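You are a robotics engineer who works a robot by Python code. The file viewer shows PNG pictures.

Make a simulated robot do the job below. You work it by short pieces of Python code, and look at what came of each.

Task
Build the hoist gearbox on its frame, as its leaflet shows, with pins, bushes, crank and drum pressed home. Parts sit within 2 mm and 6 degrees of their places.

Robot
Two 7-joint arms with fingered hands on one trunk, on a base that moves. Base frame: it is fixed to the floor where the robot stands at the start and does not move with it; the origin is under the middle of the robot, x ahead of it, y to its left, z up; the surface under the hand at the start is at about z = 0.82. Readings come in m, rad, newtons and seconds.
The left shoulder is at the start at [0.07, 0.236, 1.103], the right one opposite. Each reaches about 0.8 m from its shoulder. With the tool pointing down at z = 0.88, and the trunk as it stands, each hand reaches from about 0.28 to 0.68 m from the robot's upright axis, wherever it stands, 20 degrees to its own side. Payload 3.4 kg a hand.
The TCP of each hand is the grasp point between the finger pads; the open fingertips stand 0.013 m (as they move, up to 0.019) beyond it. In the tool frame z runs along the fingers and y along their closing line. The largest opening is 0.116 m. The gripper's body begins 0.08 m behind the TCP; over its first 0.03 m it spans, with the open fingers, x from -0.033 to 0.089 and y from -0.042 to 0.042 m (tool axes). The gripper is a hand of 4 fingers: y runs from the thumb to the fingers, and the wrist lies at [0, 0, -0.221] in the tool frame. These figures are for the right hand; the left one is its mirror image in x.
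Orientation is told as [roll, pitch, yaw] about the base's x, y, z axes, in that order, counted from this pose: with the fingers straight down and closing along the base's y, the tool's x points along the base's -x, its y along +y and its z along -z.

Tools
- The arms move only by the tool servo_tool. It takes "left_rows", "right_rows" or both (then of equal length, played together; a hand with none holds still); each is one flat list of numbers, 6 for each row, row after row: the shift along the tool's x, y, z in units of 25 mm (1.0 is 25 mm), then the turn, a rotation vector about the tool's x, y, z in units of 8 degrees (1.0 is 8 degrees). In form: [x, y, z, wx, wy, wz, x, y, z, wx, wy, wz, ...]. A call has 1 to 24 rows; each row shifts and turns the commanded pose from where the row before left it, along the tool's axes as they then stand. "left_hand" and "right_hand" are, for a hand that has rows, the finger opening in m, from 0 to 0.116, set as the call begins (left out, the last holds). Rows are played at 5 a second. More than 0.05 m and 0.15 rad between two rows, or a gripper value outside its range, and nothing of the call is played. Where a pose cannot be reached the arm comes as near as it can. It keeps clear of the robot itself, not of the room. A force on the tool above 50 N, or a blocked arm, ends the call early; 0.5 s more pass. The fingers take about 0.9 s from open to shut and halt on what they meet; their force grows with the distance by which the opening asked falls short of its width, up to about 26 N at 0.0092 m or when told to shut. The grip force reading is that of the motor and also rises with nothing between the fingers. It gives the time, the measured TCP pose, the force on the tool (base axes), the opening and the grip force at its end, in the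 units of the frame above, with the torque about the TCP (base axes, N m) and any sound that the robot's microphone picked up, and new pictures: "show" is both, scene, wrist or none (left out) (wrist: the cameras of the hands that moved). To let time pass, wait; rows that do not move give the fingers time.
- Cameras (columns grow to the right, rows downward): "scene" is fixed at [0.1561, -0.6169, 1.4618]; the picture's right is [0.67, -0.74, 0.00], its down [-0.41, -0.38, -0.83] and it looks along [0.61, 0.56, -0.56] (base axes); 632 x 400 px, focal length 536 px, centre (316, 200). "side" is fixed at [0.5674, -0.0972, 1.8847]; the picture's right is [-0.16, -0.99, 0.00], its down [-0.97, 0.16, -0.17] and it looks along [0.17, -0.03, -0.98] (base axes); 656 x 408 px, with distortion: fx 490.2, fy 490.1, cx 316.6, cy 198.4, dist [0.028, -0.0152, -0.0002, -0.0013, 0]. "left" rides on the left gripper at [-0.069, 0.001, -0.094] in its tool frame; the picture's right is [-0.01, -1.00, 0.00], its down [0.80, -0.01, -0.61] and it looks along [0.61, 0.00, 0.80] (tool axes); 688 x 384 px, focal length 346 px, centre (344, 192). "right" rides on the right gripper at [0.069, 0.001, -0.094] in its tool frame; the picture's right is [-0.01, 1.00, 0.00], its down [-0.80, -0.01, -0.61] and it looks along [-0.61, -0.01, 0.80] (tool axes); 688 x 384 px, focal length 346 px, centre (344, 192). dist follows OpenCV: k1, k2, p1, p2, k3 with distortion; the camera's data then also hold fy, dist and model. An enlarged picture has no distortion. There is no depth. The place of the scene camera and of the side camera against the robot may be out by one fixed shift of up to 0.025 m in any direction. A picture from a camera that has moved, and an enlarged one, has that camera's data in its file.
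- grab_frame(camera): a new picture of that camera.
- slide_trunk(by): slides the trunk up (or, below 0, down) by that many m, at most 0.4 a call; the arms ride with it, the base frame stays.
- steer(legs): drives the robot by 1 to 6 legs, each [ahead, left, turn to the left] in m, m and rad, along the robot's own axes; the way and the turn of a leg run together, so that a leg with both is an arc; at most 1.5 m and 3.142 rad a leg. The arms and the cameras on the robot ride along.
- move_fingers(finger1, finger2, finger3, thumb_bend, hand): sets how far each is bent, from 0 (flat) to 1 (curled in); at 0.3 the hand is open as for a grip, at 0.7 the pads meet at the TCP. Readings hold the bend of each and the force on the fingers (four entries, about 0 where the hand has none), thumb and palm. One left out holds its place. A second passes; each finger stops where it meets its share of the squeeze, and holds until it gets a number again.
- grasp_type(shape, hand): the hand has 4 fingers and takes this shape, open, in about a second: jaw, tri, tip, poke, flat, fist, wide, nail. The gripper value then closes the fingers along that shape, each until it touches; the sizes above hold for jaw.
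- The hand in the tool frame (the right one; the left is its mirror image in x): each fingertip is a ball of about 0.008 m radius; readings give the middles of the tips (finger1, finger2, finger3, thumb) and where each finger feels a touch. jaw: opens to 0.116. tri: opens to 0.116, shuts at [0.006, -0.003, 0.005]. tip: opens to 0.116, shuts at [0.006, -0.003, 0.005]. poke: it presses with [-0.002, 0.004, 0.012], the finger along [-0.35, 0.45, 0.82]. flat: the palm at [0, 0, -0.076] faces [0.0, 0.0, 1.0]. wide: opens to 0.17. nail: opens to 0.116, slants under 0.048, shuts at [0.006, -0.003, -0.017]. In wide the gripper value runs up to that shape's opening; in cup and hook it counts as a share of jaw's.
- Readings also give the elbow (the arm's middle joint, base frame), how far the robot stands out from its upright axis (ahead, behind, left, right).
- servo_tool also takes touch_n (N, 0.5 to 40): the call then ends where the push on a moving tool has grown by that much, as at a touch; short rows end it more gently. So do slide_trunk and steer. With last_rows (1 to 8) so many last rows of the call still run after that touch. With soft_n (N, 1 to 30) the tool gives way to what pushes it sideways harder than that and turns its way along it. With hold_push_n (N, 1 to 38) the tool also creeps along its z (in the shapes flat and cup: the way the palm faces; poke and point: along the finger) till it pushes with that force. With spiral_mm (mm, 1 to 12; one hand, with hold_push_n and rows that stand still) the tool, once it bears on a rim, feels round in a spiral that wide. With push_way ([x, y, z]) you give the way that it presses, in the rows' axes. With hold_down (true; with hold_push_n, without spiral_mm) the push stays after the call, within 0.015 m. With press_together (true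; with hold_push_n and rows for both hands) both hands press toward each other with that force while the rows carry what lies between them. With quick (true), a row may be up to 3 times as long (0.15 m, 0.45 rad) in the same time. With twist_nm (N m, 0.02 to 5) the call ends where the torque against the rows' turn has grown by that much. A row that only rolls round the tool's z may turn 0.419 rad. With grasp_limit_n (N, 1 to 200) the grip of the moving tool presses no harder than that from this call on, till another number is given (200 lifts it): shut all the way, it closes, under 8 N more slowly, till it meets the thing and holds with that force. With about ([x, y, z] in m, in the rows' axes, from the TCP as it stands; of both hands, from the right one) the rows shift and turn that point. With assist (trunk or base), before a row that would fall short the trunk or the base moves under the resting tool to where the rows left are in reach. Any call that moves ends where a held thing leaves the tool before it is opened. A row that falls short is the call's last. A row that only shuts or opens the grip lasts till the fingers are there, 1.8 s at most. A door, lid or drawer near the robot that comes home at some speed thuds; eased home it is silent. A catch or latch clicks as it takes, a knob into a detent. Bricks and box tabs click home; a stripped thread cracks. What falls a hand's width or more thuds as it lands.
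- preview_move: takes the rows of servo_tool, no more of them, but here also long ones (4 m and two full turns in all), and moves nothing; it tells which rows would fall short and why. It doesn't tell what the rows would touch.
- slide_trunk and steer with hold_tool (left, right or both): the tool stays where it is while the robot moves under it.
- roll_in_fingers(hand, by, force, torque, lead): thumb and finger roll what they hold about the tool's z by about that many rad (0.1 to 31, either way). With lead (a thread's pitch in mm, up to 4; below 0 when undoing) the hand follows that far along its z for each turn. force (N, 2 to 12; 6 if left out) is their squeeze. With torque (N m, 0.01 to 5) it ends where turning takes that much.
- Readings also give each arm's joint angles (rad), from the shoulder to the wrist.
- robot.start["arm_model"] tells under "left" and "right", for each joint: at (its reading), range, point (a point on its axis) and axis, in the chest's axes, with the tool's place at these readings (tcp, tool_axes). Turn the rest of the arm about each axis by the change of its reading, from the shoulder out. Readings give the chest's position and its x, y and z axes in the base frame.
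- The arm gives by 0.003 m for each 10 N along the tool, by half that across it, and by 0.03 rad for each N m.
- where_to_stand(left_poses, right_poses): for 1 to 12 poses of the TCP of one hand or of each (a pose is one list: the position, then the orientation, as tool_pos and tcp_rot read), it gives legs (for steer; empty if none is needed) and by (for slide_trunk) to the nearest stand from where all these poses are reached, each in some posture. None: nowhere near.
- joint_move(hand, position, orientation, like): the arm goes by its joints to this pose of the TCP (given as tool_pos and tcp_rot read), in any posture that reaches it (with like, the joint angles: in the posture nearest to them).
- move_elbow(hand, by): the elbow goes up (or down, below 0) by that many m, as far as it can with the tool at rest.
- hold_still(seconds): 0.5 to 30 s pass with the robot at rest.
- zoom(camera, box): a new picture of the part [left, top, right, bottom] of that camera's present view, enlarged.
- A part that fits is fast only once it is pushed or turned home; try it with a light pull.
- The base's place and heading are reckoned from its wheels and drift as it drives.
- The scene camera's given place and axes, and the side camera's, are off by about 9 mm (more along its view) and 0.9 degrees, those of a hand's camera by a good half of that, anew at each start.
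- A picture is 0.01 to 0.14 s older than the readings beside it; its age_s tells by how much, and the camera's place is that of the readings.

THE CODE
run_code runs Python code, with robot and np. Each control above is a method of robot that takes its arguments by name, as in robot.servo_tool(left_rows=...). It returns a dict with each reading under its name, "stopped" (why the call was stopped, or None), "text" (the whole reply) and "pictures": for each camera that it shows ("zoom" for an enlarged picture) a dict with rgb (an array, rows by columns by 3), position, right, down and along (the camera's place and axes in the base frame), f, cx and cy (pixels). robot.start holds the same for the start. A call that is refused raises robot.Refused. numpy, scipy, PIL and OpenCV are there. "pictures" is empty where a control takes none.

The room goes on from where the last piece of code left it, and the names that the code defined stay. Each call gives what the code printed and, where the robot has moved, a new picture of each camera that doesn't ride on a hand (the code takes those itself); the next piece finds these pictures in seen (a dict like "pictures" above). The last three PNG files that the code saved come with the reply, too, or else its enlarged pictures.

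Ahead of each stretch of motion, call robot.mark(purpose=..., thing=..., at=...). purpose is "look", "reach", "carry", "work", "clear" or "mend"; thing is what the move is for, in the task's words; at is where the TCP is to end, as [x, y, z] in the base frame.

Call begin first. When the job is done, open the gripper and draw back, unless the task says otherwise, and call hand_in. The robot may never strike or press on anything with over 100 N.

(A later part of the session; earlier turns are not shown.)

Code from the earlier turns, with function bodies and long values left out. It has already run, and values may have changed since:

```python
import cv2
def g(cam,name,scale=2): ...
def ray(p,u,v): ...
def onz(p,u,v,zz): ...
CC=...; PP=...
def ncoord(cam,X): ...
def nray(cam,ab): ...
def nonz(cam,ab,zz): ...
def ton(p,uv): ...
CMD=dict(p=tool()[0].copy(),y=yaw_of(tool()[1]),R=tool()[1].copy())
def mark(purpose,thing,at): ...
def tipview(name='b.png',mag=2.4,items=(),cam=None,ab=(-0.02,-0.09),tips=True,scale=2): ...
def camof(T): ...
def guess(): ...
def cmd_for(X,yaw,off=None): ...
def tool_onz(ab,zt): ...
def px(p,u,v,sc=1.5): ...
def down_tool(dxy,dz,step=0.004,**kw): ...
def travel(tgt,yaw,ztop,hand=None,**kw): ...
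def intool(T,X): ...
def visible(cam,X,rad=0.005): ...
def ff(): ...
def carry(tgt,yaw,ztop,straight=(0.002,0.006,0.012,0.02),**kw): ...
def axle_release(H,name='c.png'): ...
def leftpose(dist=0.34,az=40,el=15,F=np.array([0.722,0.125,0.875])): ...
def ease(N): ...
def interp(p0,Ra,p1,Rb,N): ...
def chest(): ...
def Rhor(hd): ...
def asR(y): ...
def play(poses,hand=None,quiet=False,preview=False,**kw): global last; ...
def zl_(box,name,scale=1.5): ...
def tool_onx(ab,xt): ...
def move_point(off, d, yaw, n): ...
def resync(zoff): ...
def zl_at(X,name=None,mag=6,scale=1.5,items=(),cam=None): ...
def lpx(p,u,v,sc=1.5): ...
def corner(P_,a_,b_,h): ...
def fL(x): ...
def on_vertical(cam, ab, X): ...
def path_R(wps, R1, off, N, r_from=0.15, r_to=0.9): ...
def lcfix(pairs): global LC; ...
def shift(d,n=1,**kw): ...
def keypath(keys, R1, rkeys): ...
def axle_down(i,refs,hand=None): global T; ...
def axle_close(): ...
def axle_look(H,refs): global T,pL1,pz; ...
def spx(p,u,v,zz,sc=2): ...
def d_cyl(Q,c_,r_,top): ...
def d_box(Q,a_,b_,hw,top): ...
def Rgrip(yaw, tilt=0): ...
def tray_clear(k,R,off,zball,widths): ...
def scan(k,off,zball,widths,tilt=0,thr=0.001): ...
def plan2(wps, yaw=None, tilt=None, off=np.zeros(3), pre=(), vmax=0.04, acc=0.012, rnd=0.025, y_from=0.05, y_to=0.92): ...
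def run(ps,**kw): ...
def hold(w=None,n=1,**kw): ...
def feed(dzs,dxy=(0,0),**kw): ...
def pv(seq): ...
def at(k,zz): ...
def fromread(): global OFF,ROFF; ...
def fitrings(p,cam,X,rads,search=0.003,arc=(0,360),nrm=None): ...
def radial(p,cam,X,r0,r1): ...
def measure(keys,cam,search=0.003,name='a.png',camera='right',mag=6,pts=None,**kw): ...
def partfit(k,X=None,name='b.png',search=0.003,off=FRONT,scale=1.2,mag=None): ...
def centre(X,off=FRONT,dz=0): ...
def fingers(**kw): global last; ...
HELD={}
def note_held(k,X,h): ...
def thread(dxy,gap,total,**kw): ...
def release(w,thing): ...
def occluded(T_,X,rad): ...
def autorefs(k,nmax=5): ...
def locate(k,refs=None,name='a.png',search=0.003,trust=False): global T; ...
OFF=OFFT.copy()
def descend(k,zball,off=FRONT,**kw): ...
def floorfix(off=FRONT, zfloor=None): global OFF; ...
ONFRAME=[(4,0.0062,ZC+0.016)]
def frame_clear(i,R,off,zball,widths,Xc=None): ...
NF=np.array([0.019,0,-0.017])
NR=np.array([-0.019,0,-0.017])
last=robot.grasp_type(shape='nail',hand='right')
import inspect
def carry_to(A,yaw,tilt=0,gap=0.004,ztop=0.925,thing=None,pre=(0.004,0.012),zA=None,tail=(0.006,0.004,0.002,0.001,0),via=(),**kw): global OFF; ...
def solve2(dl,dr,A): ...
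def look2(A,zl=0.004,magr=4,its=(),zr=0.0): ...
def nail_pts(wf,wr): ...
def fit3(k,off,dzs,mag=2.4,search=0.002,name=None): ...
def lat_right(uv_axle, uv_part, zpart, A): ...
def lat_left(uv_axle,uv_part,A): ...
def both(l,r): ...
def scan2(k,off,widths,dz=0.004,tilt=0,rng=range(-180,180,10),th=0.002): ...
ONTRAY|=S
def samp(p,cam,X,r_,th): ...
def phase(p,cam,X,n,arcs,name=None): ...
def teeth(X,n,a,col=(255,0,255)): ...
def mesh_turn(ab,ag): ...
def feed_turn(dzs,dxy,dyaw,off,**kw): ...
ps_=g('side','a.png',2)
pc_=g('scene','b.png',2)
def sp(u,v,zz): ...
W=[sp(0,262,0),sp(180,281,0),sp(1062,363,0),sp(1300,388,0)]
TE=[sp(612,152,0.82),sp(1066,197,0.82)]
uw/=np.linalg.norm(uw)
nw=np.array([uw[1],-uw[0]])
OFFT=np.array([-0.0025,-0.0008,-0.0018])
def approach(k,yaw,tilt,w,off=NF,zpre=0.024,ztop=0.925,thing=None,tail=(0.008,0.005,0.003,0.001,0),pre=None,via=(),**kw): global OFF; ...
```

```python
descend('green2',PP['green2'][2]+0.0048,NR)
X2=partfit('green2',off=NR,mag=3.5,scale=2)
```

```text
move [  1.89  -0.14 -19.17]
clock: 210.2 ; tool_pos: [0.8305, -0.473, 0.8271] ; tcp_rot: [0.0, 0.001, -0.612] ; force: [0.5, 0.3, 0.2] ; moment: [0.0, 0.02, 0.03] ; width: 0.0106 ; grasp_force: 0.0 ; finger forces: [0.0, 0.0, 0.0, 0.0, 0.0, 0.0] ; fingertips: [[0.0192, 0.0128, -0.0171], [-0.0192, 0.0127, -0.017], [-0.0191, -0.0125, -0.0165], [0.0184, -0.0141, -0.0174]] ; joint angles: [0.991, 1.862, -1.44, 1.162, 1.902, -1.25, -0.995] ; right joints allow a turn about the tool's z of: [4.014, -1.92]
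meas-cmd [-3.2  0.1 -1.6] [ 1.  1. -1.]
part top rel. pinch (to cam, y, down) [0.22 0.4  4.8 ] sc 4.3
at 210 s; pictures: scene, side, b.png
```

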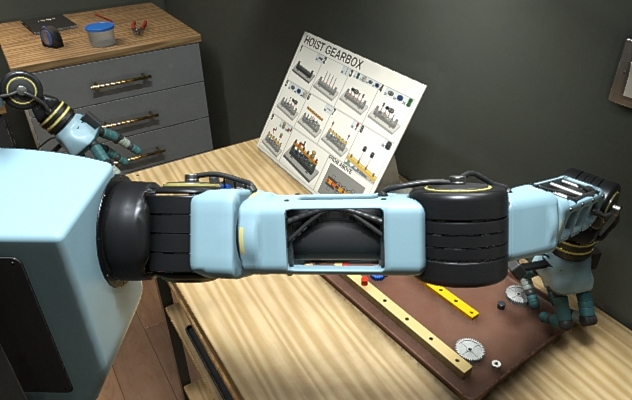

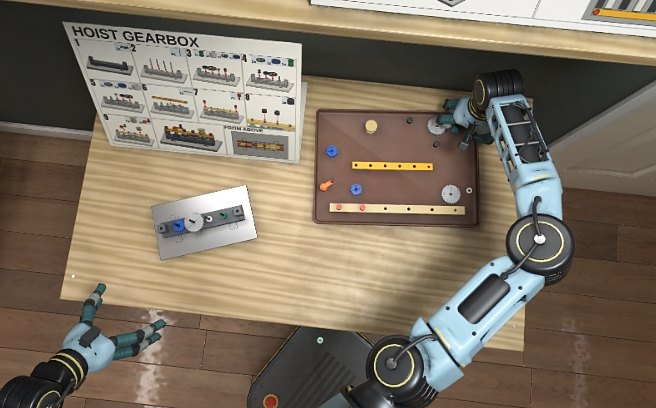

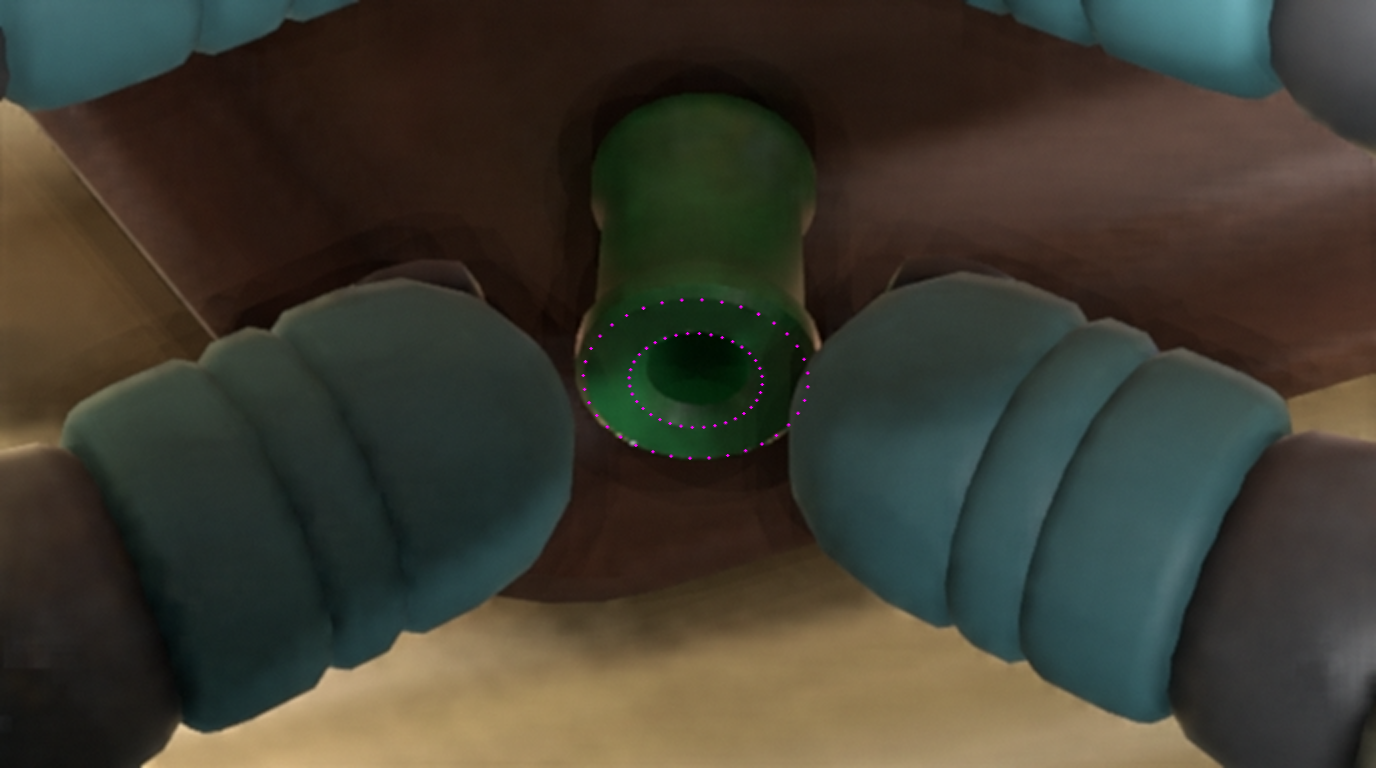

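```python
feed([0.0003,0,0,0],dxy=CMD['R'][:2,1]*0.0005,hand=0.0,grasp_limit_n=10)
mark('carry','green spacer',[0.704,0.158,0.883])
feed([-0.002,-0.004,-0.006,-0.005])
T_=guess(); tipview('b.png',mag=3.5,cam=camof(T_),ab=ncoord(camof(T_),T_[0]+T_[1]@(NR+[0,0,0.01]))[0],tips=False,items=[(T_[0]+T_[1]@(NR+[0,0,dz]),0.0062,(255,0,255)) for dz in (0.0055,0.0215)]);
```

```text
clock: 211.8 ; tool_pos: [0.8309, -0.4725, 0.8274] ; tcp_rot: [0.0, -0.002, -0.613] ; force: [-0.3, 0.3, 3.3] ; mean force: [-0.47, -0.17, 3.65] ; moment: [-0.05, -0.04, 0.02] ; width: 0.0013 ; grasp_force: 9.7 ; finger forces: [0.0, 9.2, 9.6, 0.1, 0.0, 0.0] ; fingertips: [[0.0198, 0.0063, -0.0199], [-0.019, 0.009, -0.0182], [-0.0188, -0.0098, -0.0183], [0.019, -0.0062, -0.0188]] ; touch: [-, [-0.0192, 0.0057, -0.0096], [-0.0202, -0.006, -0.0104], -] ; joint angles: [0.99, 1.861, -1.44, 1.161, 1.901, -1.248, -0.993] ; right joints allow a turn about the tool's z of: [4.014, -1.92]
meas-cmd [-3.1  0.2 -1. ] [-1. -2. -2.]
clock: 213.1 ; tool_pos: [0.8295, -0.4737, 0.8436] ; tcp_rot: [-0.002, 0.002, -0.612] ; force: [-0.7, -0.2, -1.0] ; moment: [-0.02, -0.03, 0.01] ; width: 0.0007 ; grasp_force: 10.4 ; finger forces: [0.1, 8.0, 8.3, 0.1, 0.0, 0.0] ; fingertips: [[0.0186, 0.0059, -0.0188], [-0.0188, 0.009, -0.017], [-0.0188, -0.0098, -0.0183], [0.019, -0.0062, -0.0188]] ; touch: [-, [-0.019, 0.0058, -0.009], [-0.0198, -0.0059, -0.0099], -] ; joint angles: [0.993, 1.881, -1.396, 1.175, 1.883, -1.293, -0.988] ; right joints allow a turn about the tool's z of: [4.014, -1.92]
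meas-cmd [-4.5 -1.  -1.8] [-0.  3. -1.]
at 213 s; pictures: scene, side, b.png
```

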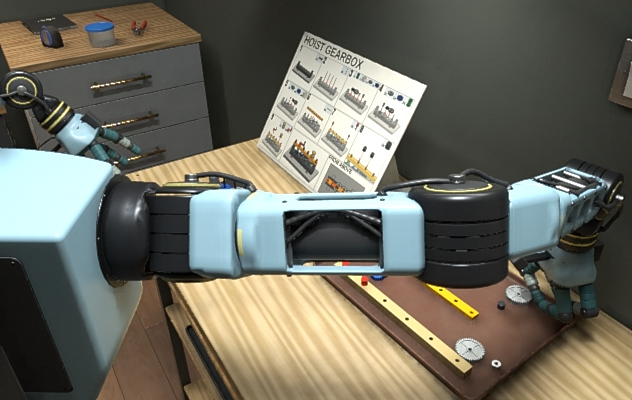

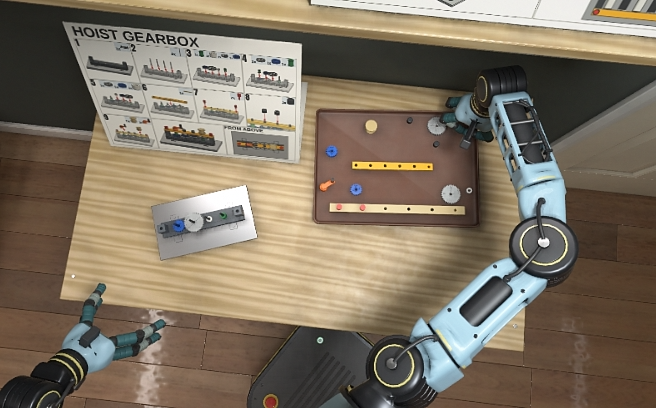

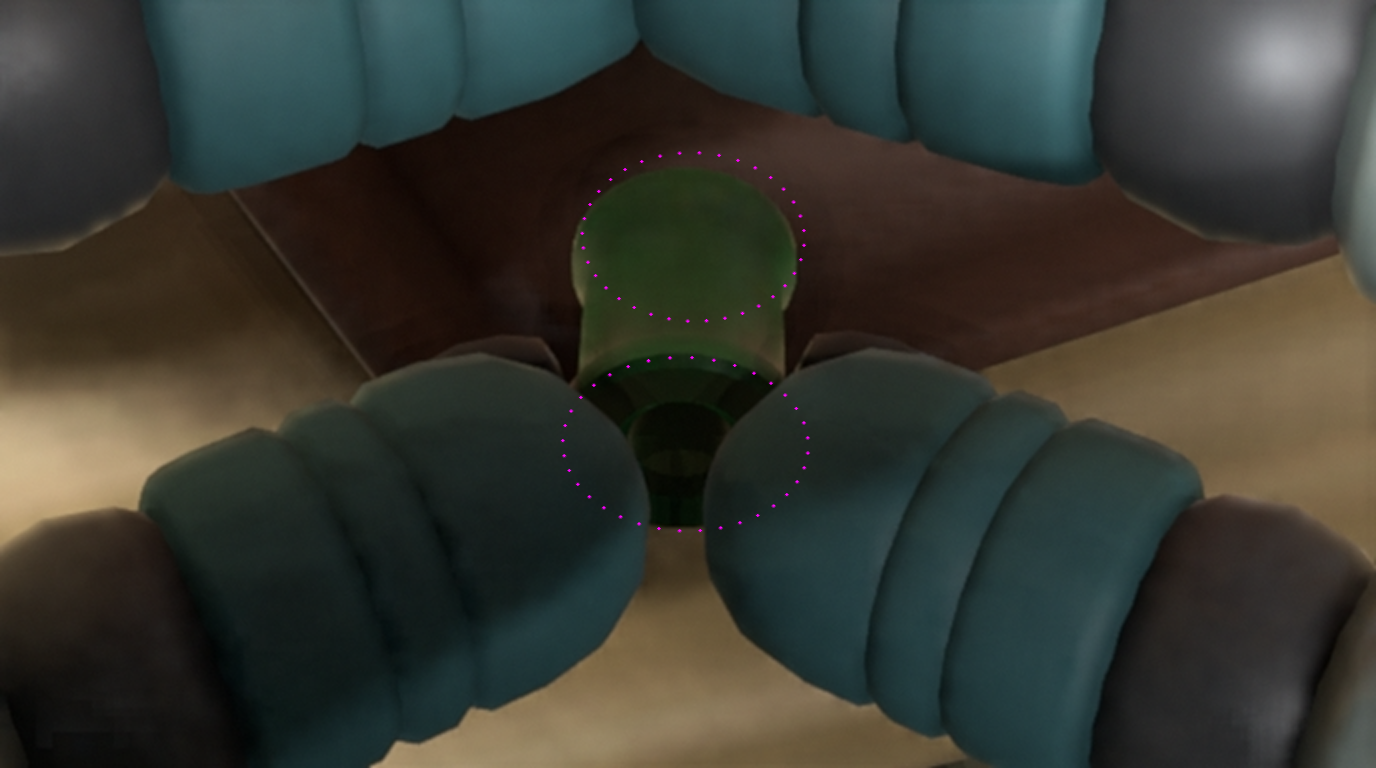

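```python
ONTRAY.discard('green2'); HELD.update(k='green2',top=np.array([-0.0198,-0.0004,-0.0115]),h=0.016)
OFFF=np.array([0.0022,0.0002,-0.0012])
carry_to('A1',35,gap=0.0045,thing='green spacer',pre=(0.005,),ztop=0.932)
look2('A1',magr=3.5,zl=0.008)
```

```text
28 rows
clock: 219.9 ; tool_pos: [0.701, 0.158, 0.8964] ; tcp_rot: [-0.002, 0.0, 0.609] ; force: [0.1, 0.2, 0.8] ; moment: [0.0, 0.0, -0.04] ; width: 0.0007 ; grasp_force: 10.3 ; finger forces: [0.0, 7.5, 7.6, 0.1, 0.1, 0.1] ; fingertips: [[0.0186, 0.0059, -0.0188], [-0.0188, 0.009, -0.017], [-0.0188, -0.0089, -0.0182], [0.019, -0.0062, -0.0188]] ; touch: [-, [-0.0199, 0.005, -0.0091], [-0.0195, -0.0063, -0.0087], -] ; joint angles: [1.381, 0.569, -1.25, 1.445, 1.375, -1.765, -0.642] ; right joints allow a turn about the tool's z of: [3.665, -2.269]
meas-cmd [-0.1  0.1 -0.8] [-2. -1. -2.]
OFF [ 0.96  0.5  -0.93]
at 220 s; pictures: scene, side, a.png, b.png
```

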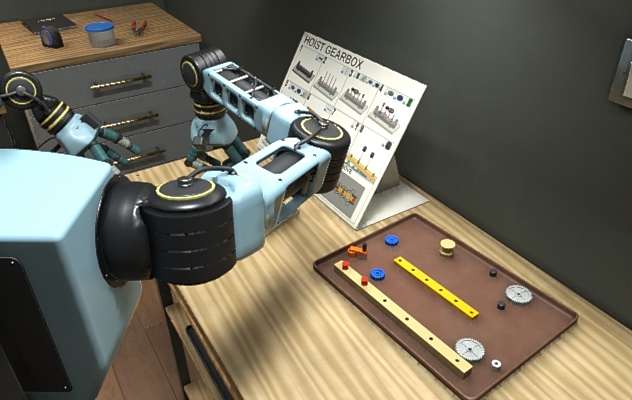

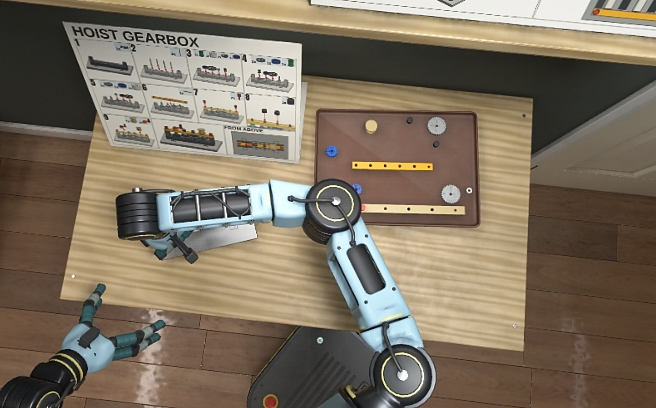

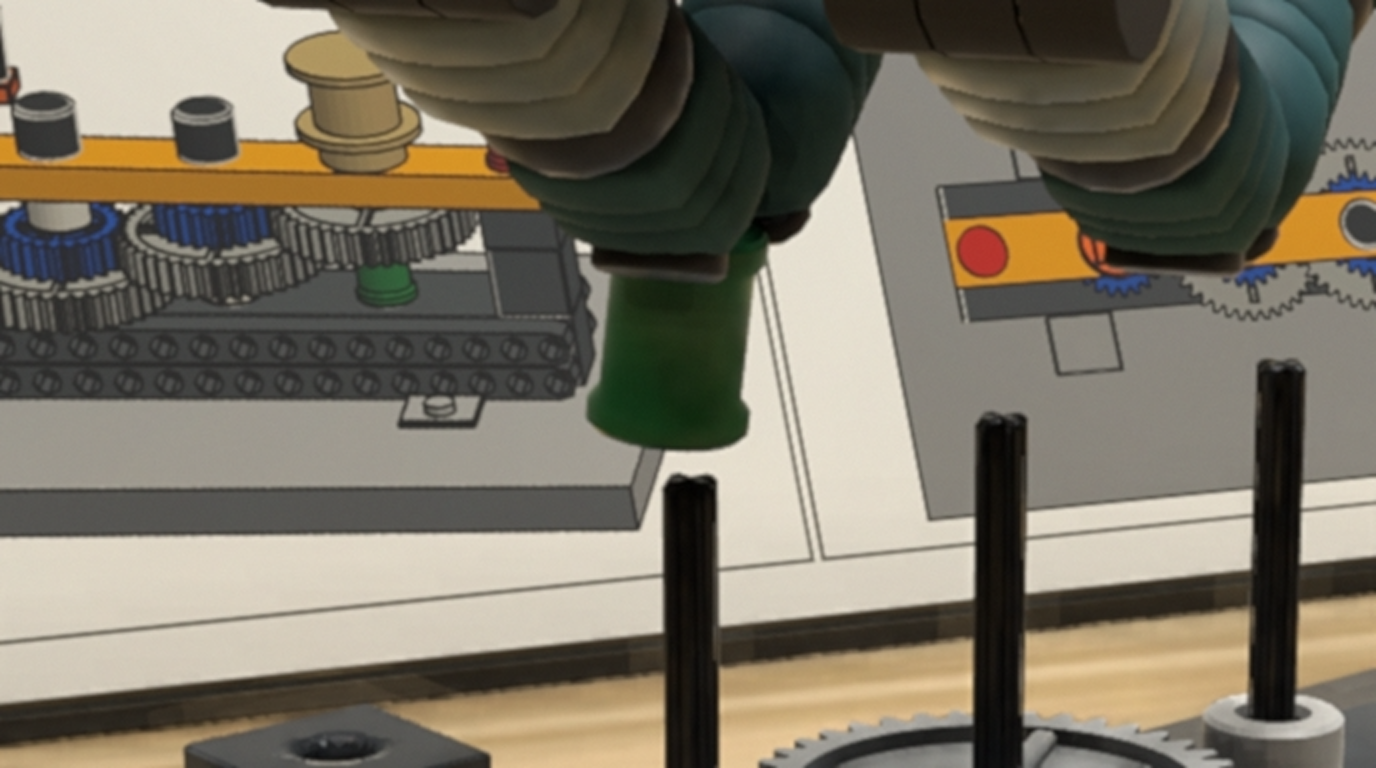

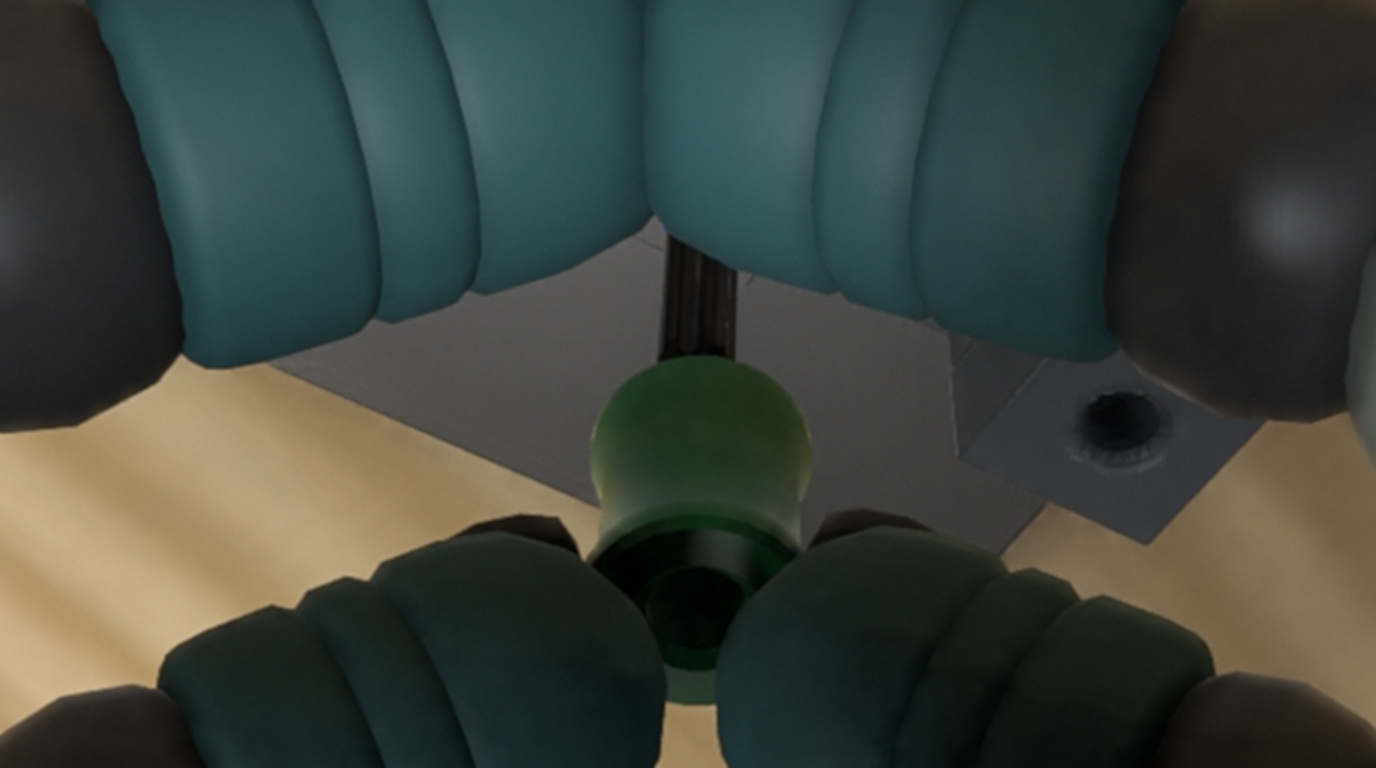

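```python
def feed_turn(dzs,dxy,dyaw,off,dtilt=0,**kw):
    X0=CMD['p']+CMD['R']@off; out=[]; n=max(1,int(np.ceil(max(abs(dyaw),abs(dtilt))/4)))
    for i,dz in enumerate(np.cumsum(dzs)):
        f=min(1,(i+1)/n); y=CMD['y']+dyaw*f; t_=CMD['t']+dtilt*f; R=Rgrip(y,t_); out.append((X0+np.array([dxy[0]*f,dxy[1]*f,-dz])-R@off,R,y,t_))
    return run(out,**kw)
l=lat_left((691,484),(668,428),'A1'); r=lat_right((697,350),(701,445),0.8915,'A1'); d=both(l,r)
HELD['bot']=np.array([-0.0208,-0.0004,0.0044])
feed_turn([0.001,0.001,0.0003,0],d,0,HELD['bot'],dtilt=-6.5,quiet=True)
look2('A1',magr=3.5,zl=0.008)
```

```text
left: axle z 0.8872 side 0.13 ; part z 0.8916 side -1.55 ; gap 4.40
want left 1.68 right -0.48
dxy [-1.15 -1.24]
meas-cmd [ 0.1 -0.2 -1.3] [-2.  4. -2.]
at 221 s; pictures: scene, side, a.png, b.png
```

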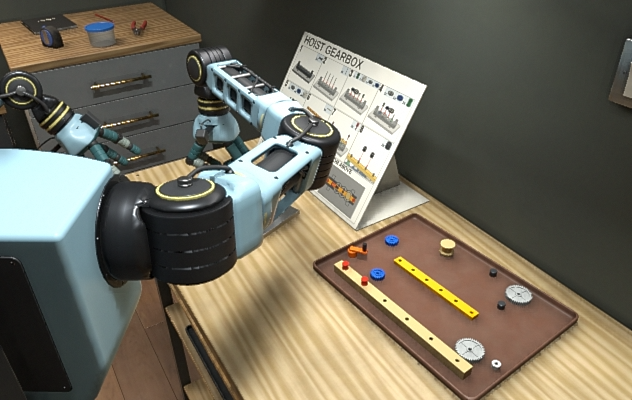

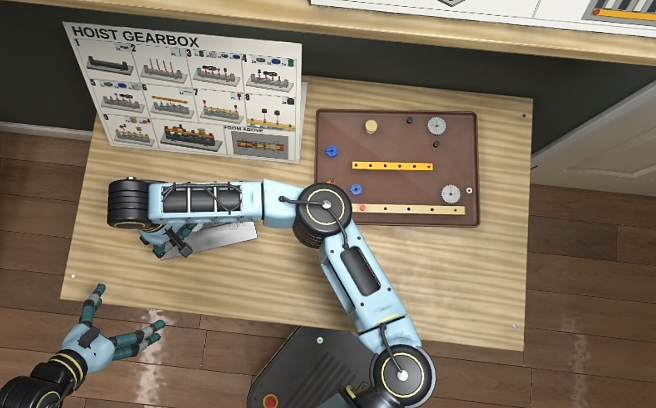

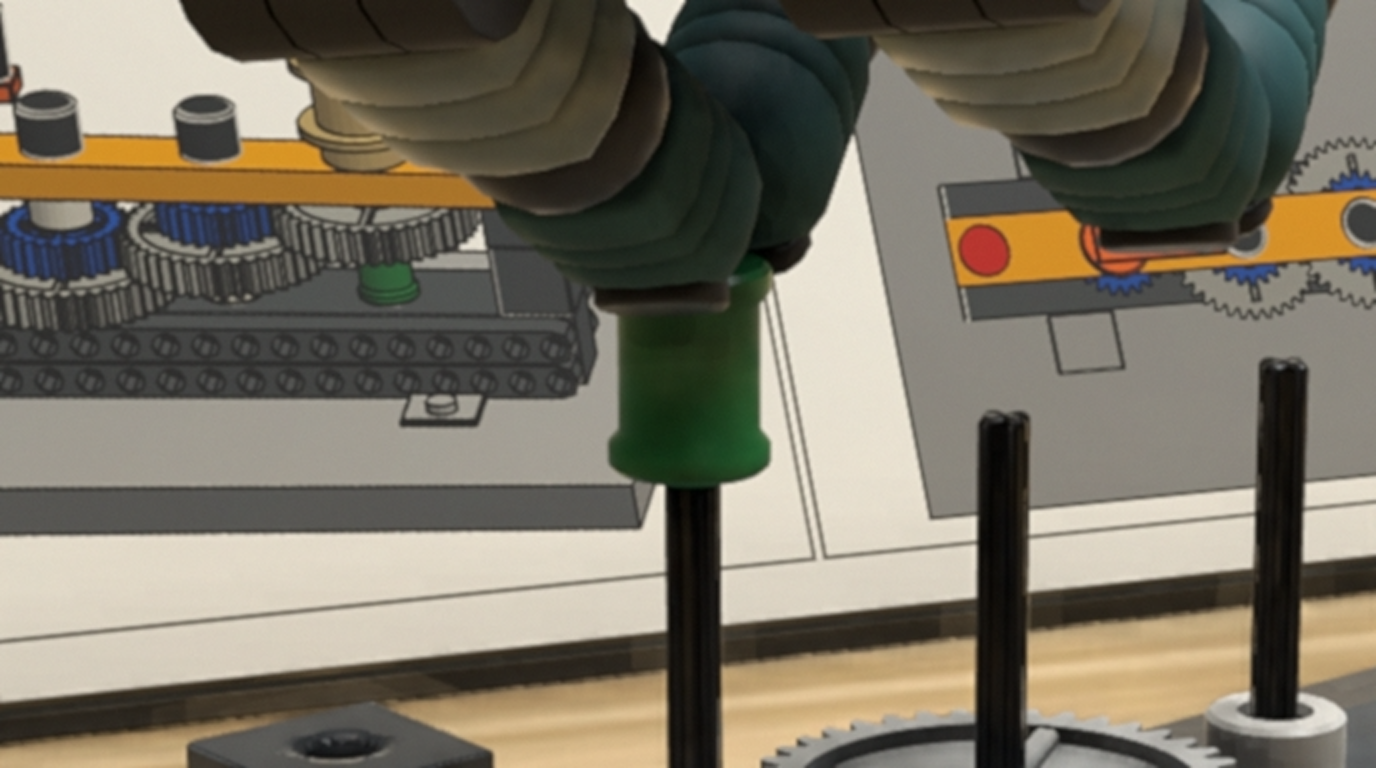

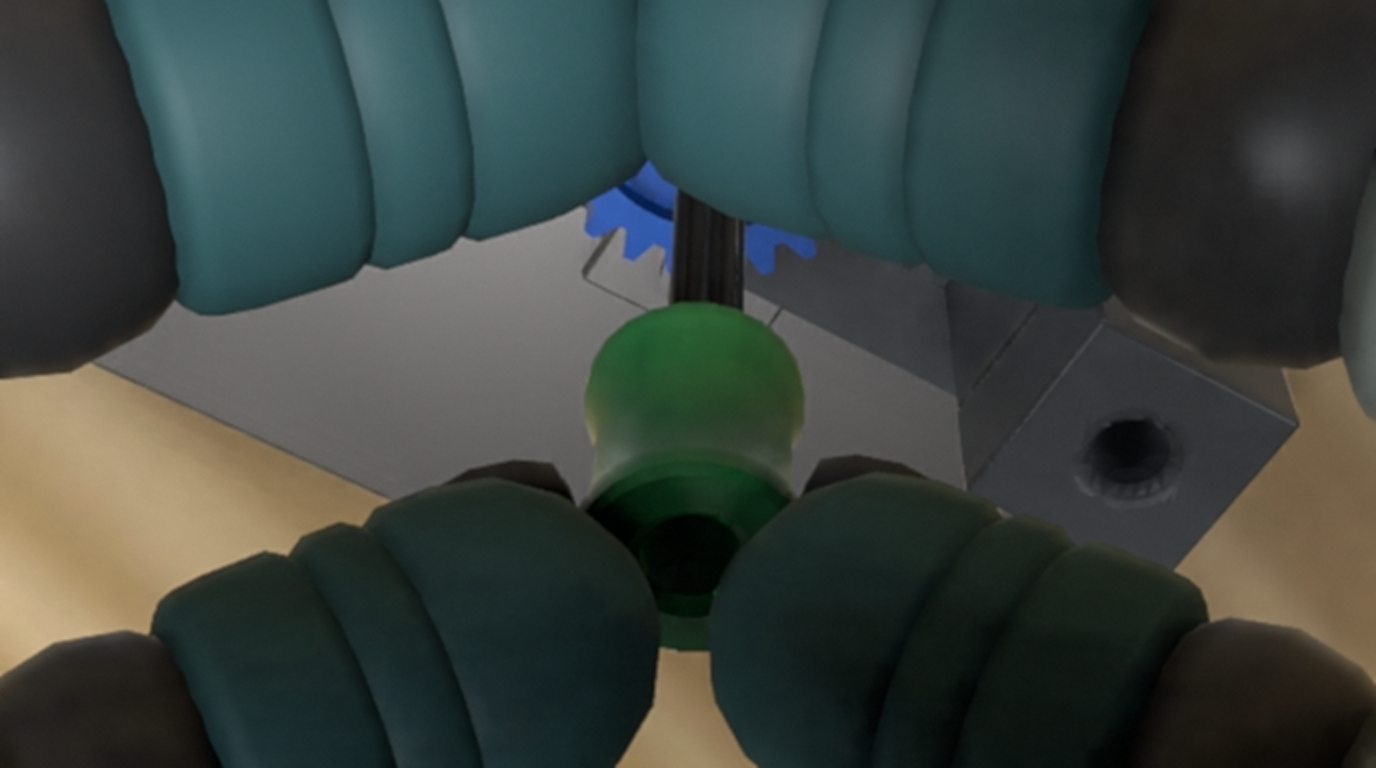

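```python
l=lat_left((693,484),(689.5,466),'A1'); r=lat_right((706.5,300),(695,392),0.8887,'A1'); d=both(l,r)
feed([0.0005]+[0.0008]*5+[0.002,0.003,0.003,0.002,0.001],dxy=d,touch_n=3)
look2('A1',magr=3.5,zl=-0.004)
```

```text
left: axle z 0.8872 side 0.28 ; part z 0.8886 side 0.04 ; gap 1.41
want left 0.25 right 0.38
dxy [-0.58  0.1 ]
clock: 223.4 ; tool_pos: [0.7005, 0.158, 0.8796] ; tcp_rot: [0.001, 0.114, 0.608] ; force: [0.9, 0.6, 0.6] ; moment: [0.01, 0.02, -0.01] ; width: 0.0007 ; grasp_force: 9.6 ; finger forces: [0.1, 7.5, 7.6, 0.0, 0.0, 0.0] ; fingertips: [[0.0186, 0.0059, -0.0188], [-0.0188, 0.009, -0.017], [-0.0188, -0.0089, -0.0182], [0.019, -0.0062, -0.0188]] ; touch: [-, [-0.0204, 0.0057, -0.0083], [-0.0187, -0.0062, -0.0093], -] ; joint angles: [1.363, 0.508, -1.251, 1.302, 1.421, -1.801, -0.712] ; right joints allow a turn about the tool's z of: [3.665, -2.269]
meas-cmd [ 0.7  0.9 -2.1] [ 0.  1. -3.]
at 223 s; pictures: scene, side, a.png, b.png
```

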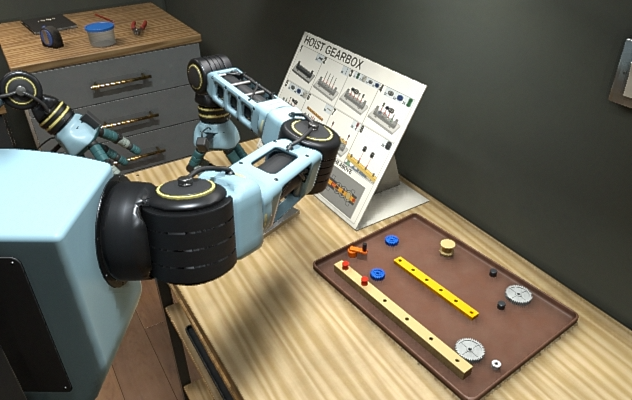

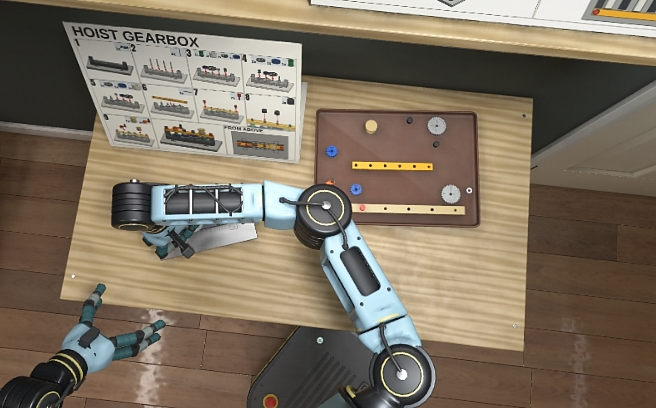

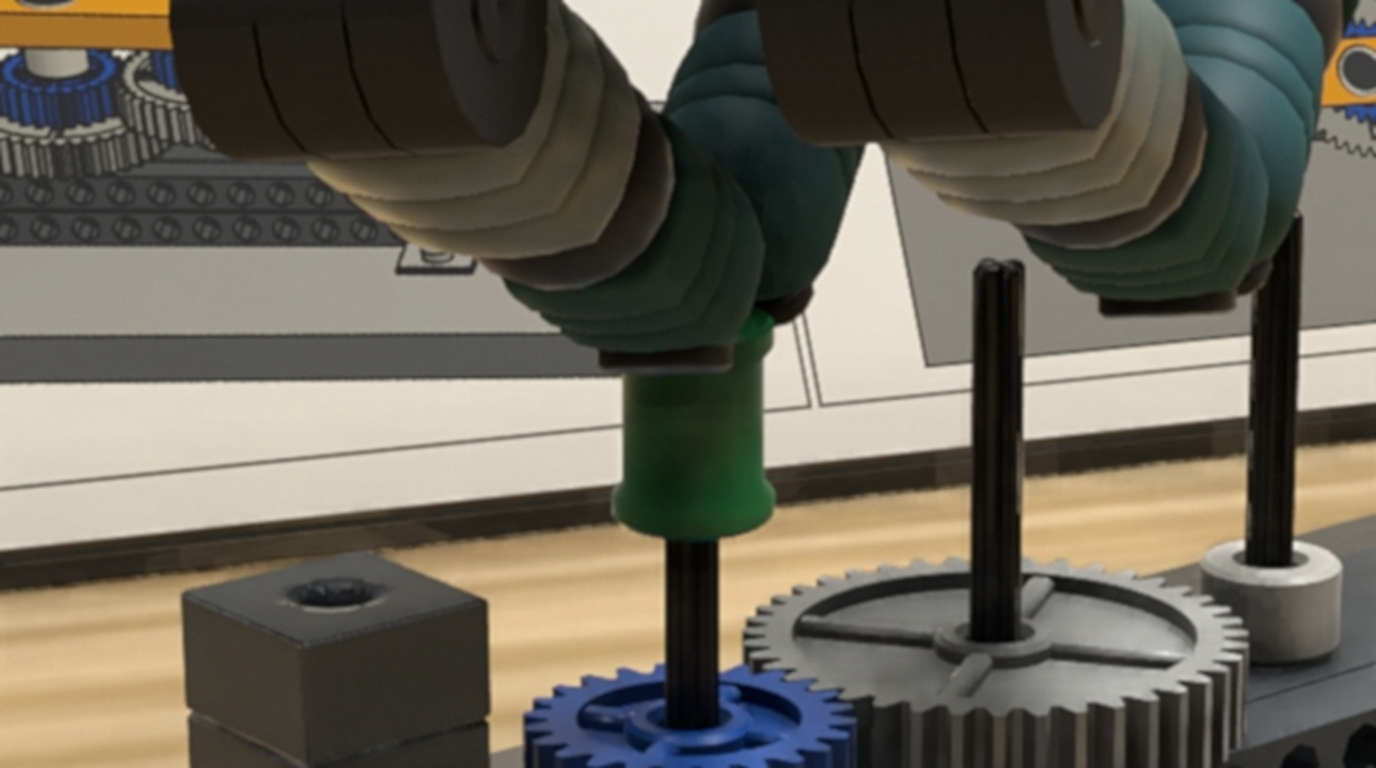

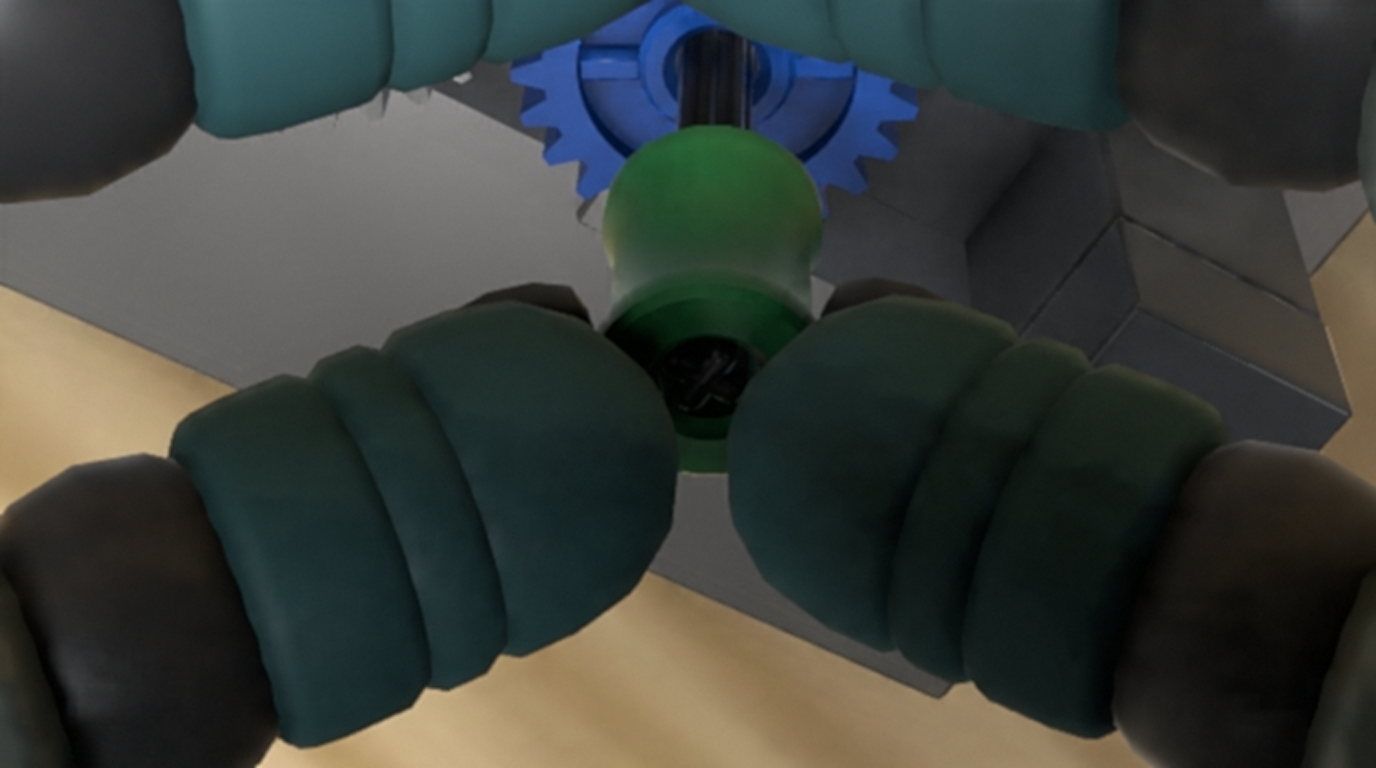

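```python
mark('clear','green spacer',CMD['p']+[0,0,0.03]); hold(0.023,n=1,grasp_limit_n=10,quiet=True)
ONFRAME.append((1,0.0062,0.8717))
zl_at(at('A2',0.866),'a.png',4,2)
def sab(u,v):
    p=ps_; K=np.array([[p['f'],0,p['cx']],[0,p.get('fy',p['f']),p['cy']],[0,0,1]])
    return cv2.undistortPoints(np.array([[[u/2,v/2]]],float),K,np.array(p['dist'],float))[0,0]
def tri2(s_,c_):
    A=np.zeros((3,3)); b=np.zeros(3)
    for o,dd in (nray(CC['side'],sab(*s_)),nray(CC['scene'],px(pc_,*c_,2))):
        dd=dd/np.linalg.norm(dd); M=np.eye(3)-np.outer(dd,dd); A+=M; b+=M@o
    return np.linalg.solve(A,b)
LF=[tri2((598,324),(713,457)),tri2((604,88),(853,172)),tri2((126,44),(611,64))]; print(np.round(LF,3))
for tl in (0,8,14): print(tl); scan2('blue1',NF,[(0.022,0.022),(0.013,0.002)],th=0.0,dz=0.0045,tilt=tl)
scan2('blue3',NF,[(0.022,0.022),(0.013,0.002)],th=0.0,dz=0.0045)
for y in (105,110): pv([(PP['blue3']+[0,0,0.004],y,0,NR)])
```

```text
meas-cmd [ 0.6  1.  -2.2] [ 0.  1. -3.]
[[ 0.819 -0.103  0.825]
 [ 0.96  -0.143  1.084]
 [ 1.074  0.261  1.082]]
0
blue1 
8
blue1 -50:1.4(knob) -10:2.2(beam)
14
blue1 -10:3.0(knob)
blue3 -170:0.5(rim2) -160:2.0(beam) -80:6.9(beam) -70:9.1(rim2) -60:6.1(rim2) -50:3.7(rim2) -40:1.6(rim2) -30:0.2(rim2)
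every row is in reach
every row is in reach
at 224 s; pictures: scene, side, a.png
```

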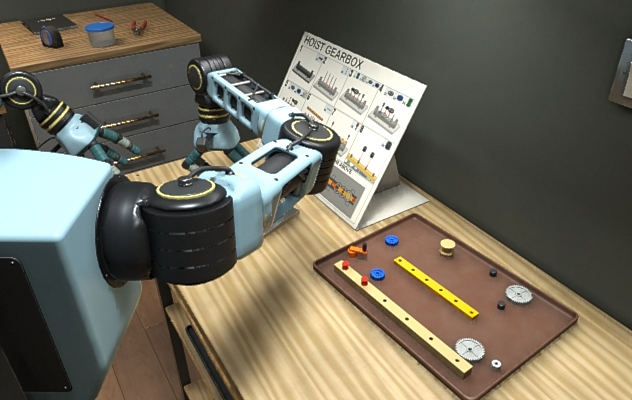

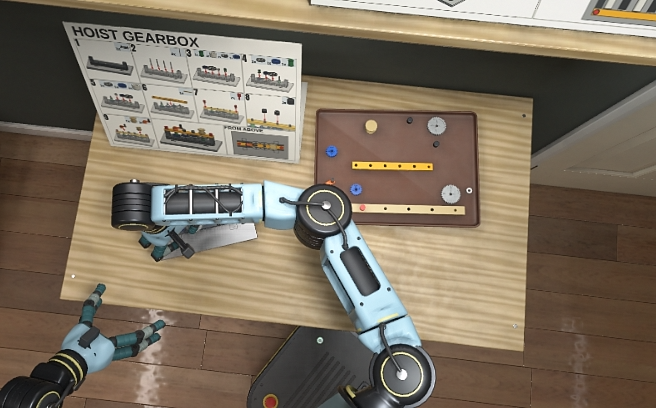

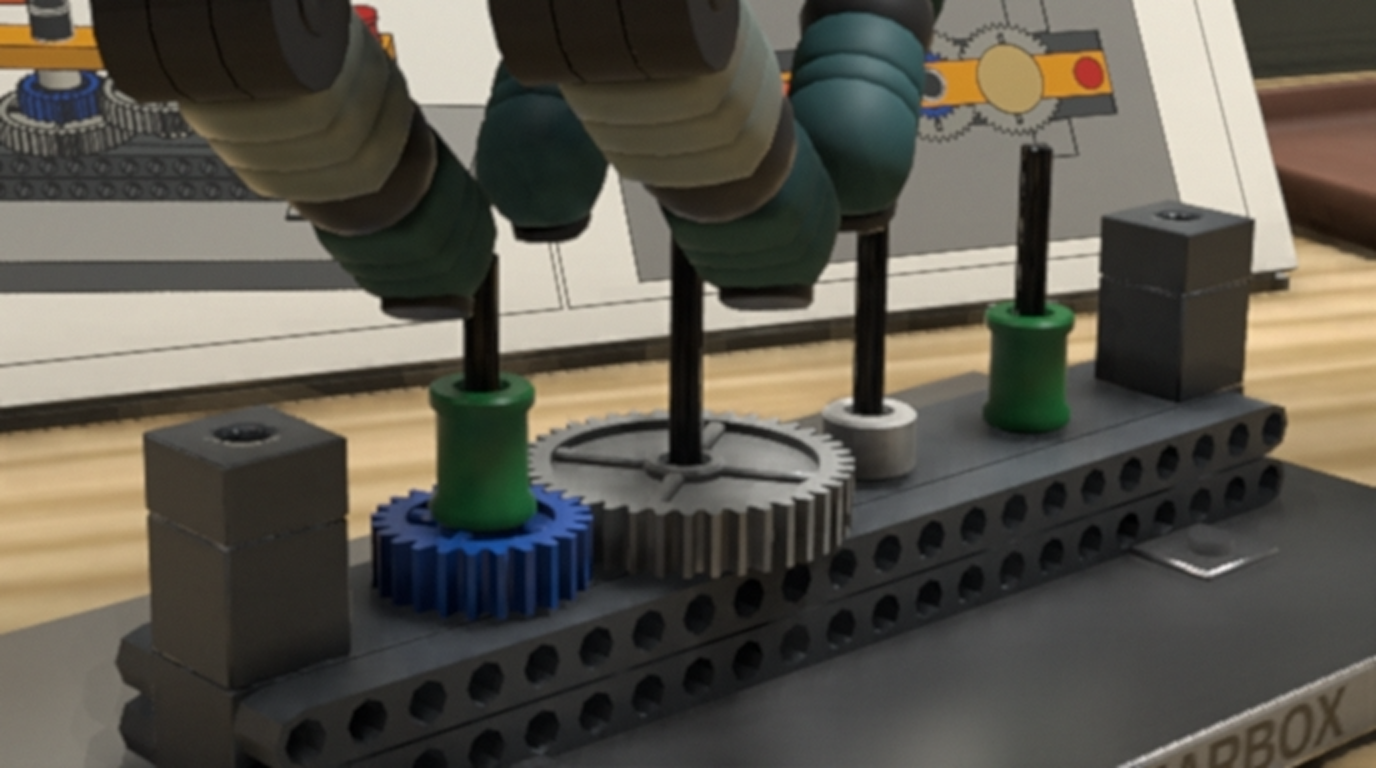

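```python
OFFT=np.array([-0.002,-0.0005,-0.0018])
approach('blue3',108,0,0.023,NR,thing='blue gear',zpre=0.022,via=[(0.755,-0.16)])
locate('blue3'); X2=partfit('blue3',off=NR,scale=2,mag=2.6)
```

```text
22 rows
meas-cmd [-0.9 -0.3 -2.7] [ 3. -0. -3.]
OFF [-0.99 -0.07 -2.41] [1.136, 1.546, -1.265, 1.62, 1.555, -1.438, -2.674]
blue3 [0.79 1.75] sc 5.5 | b2 [1.04 1.19] sc 6.3 | 
pnp corr [-1.04 -1.14 -0.11 -0.24  0.14 -0.32] OFF [-1.99 -1.3  -2.63] res [-0.2 -1.   0.5  0.5]
['blue3', 'b2'] blue3 moved [-0.15  0.33  0.  ]
part top rel. pinch (to cam, y, down) [-1.03 -0.12 21.22] sc 5.6
at 230 s; pictures: scene, side, a.png, b.png
```

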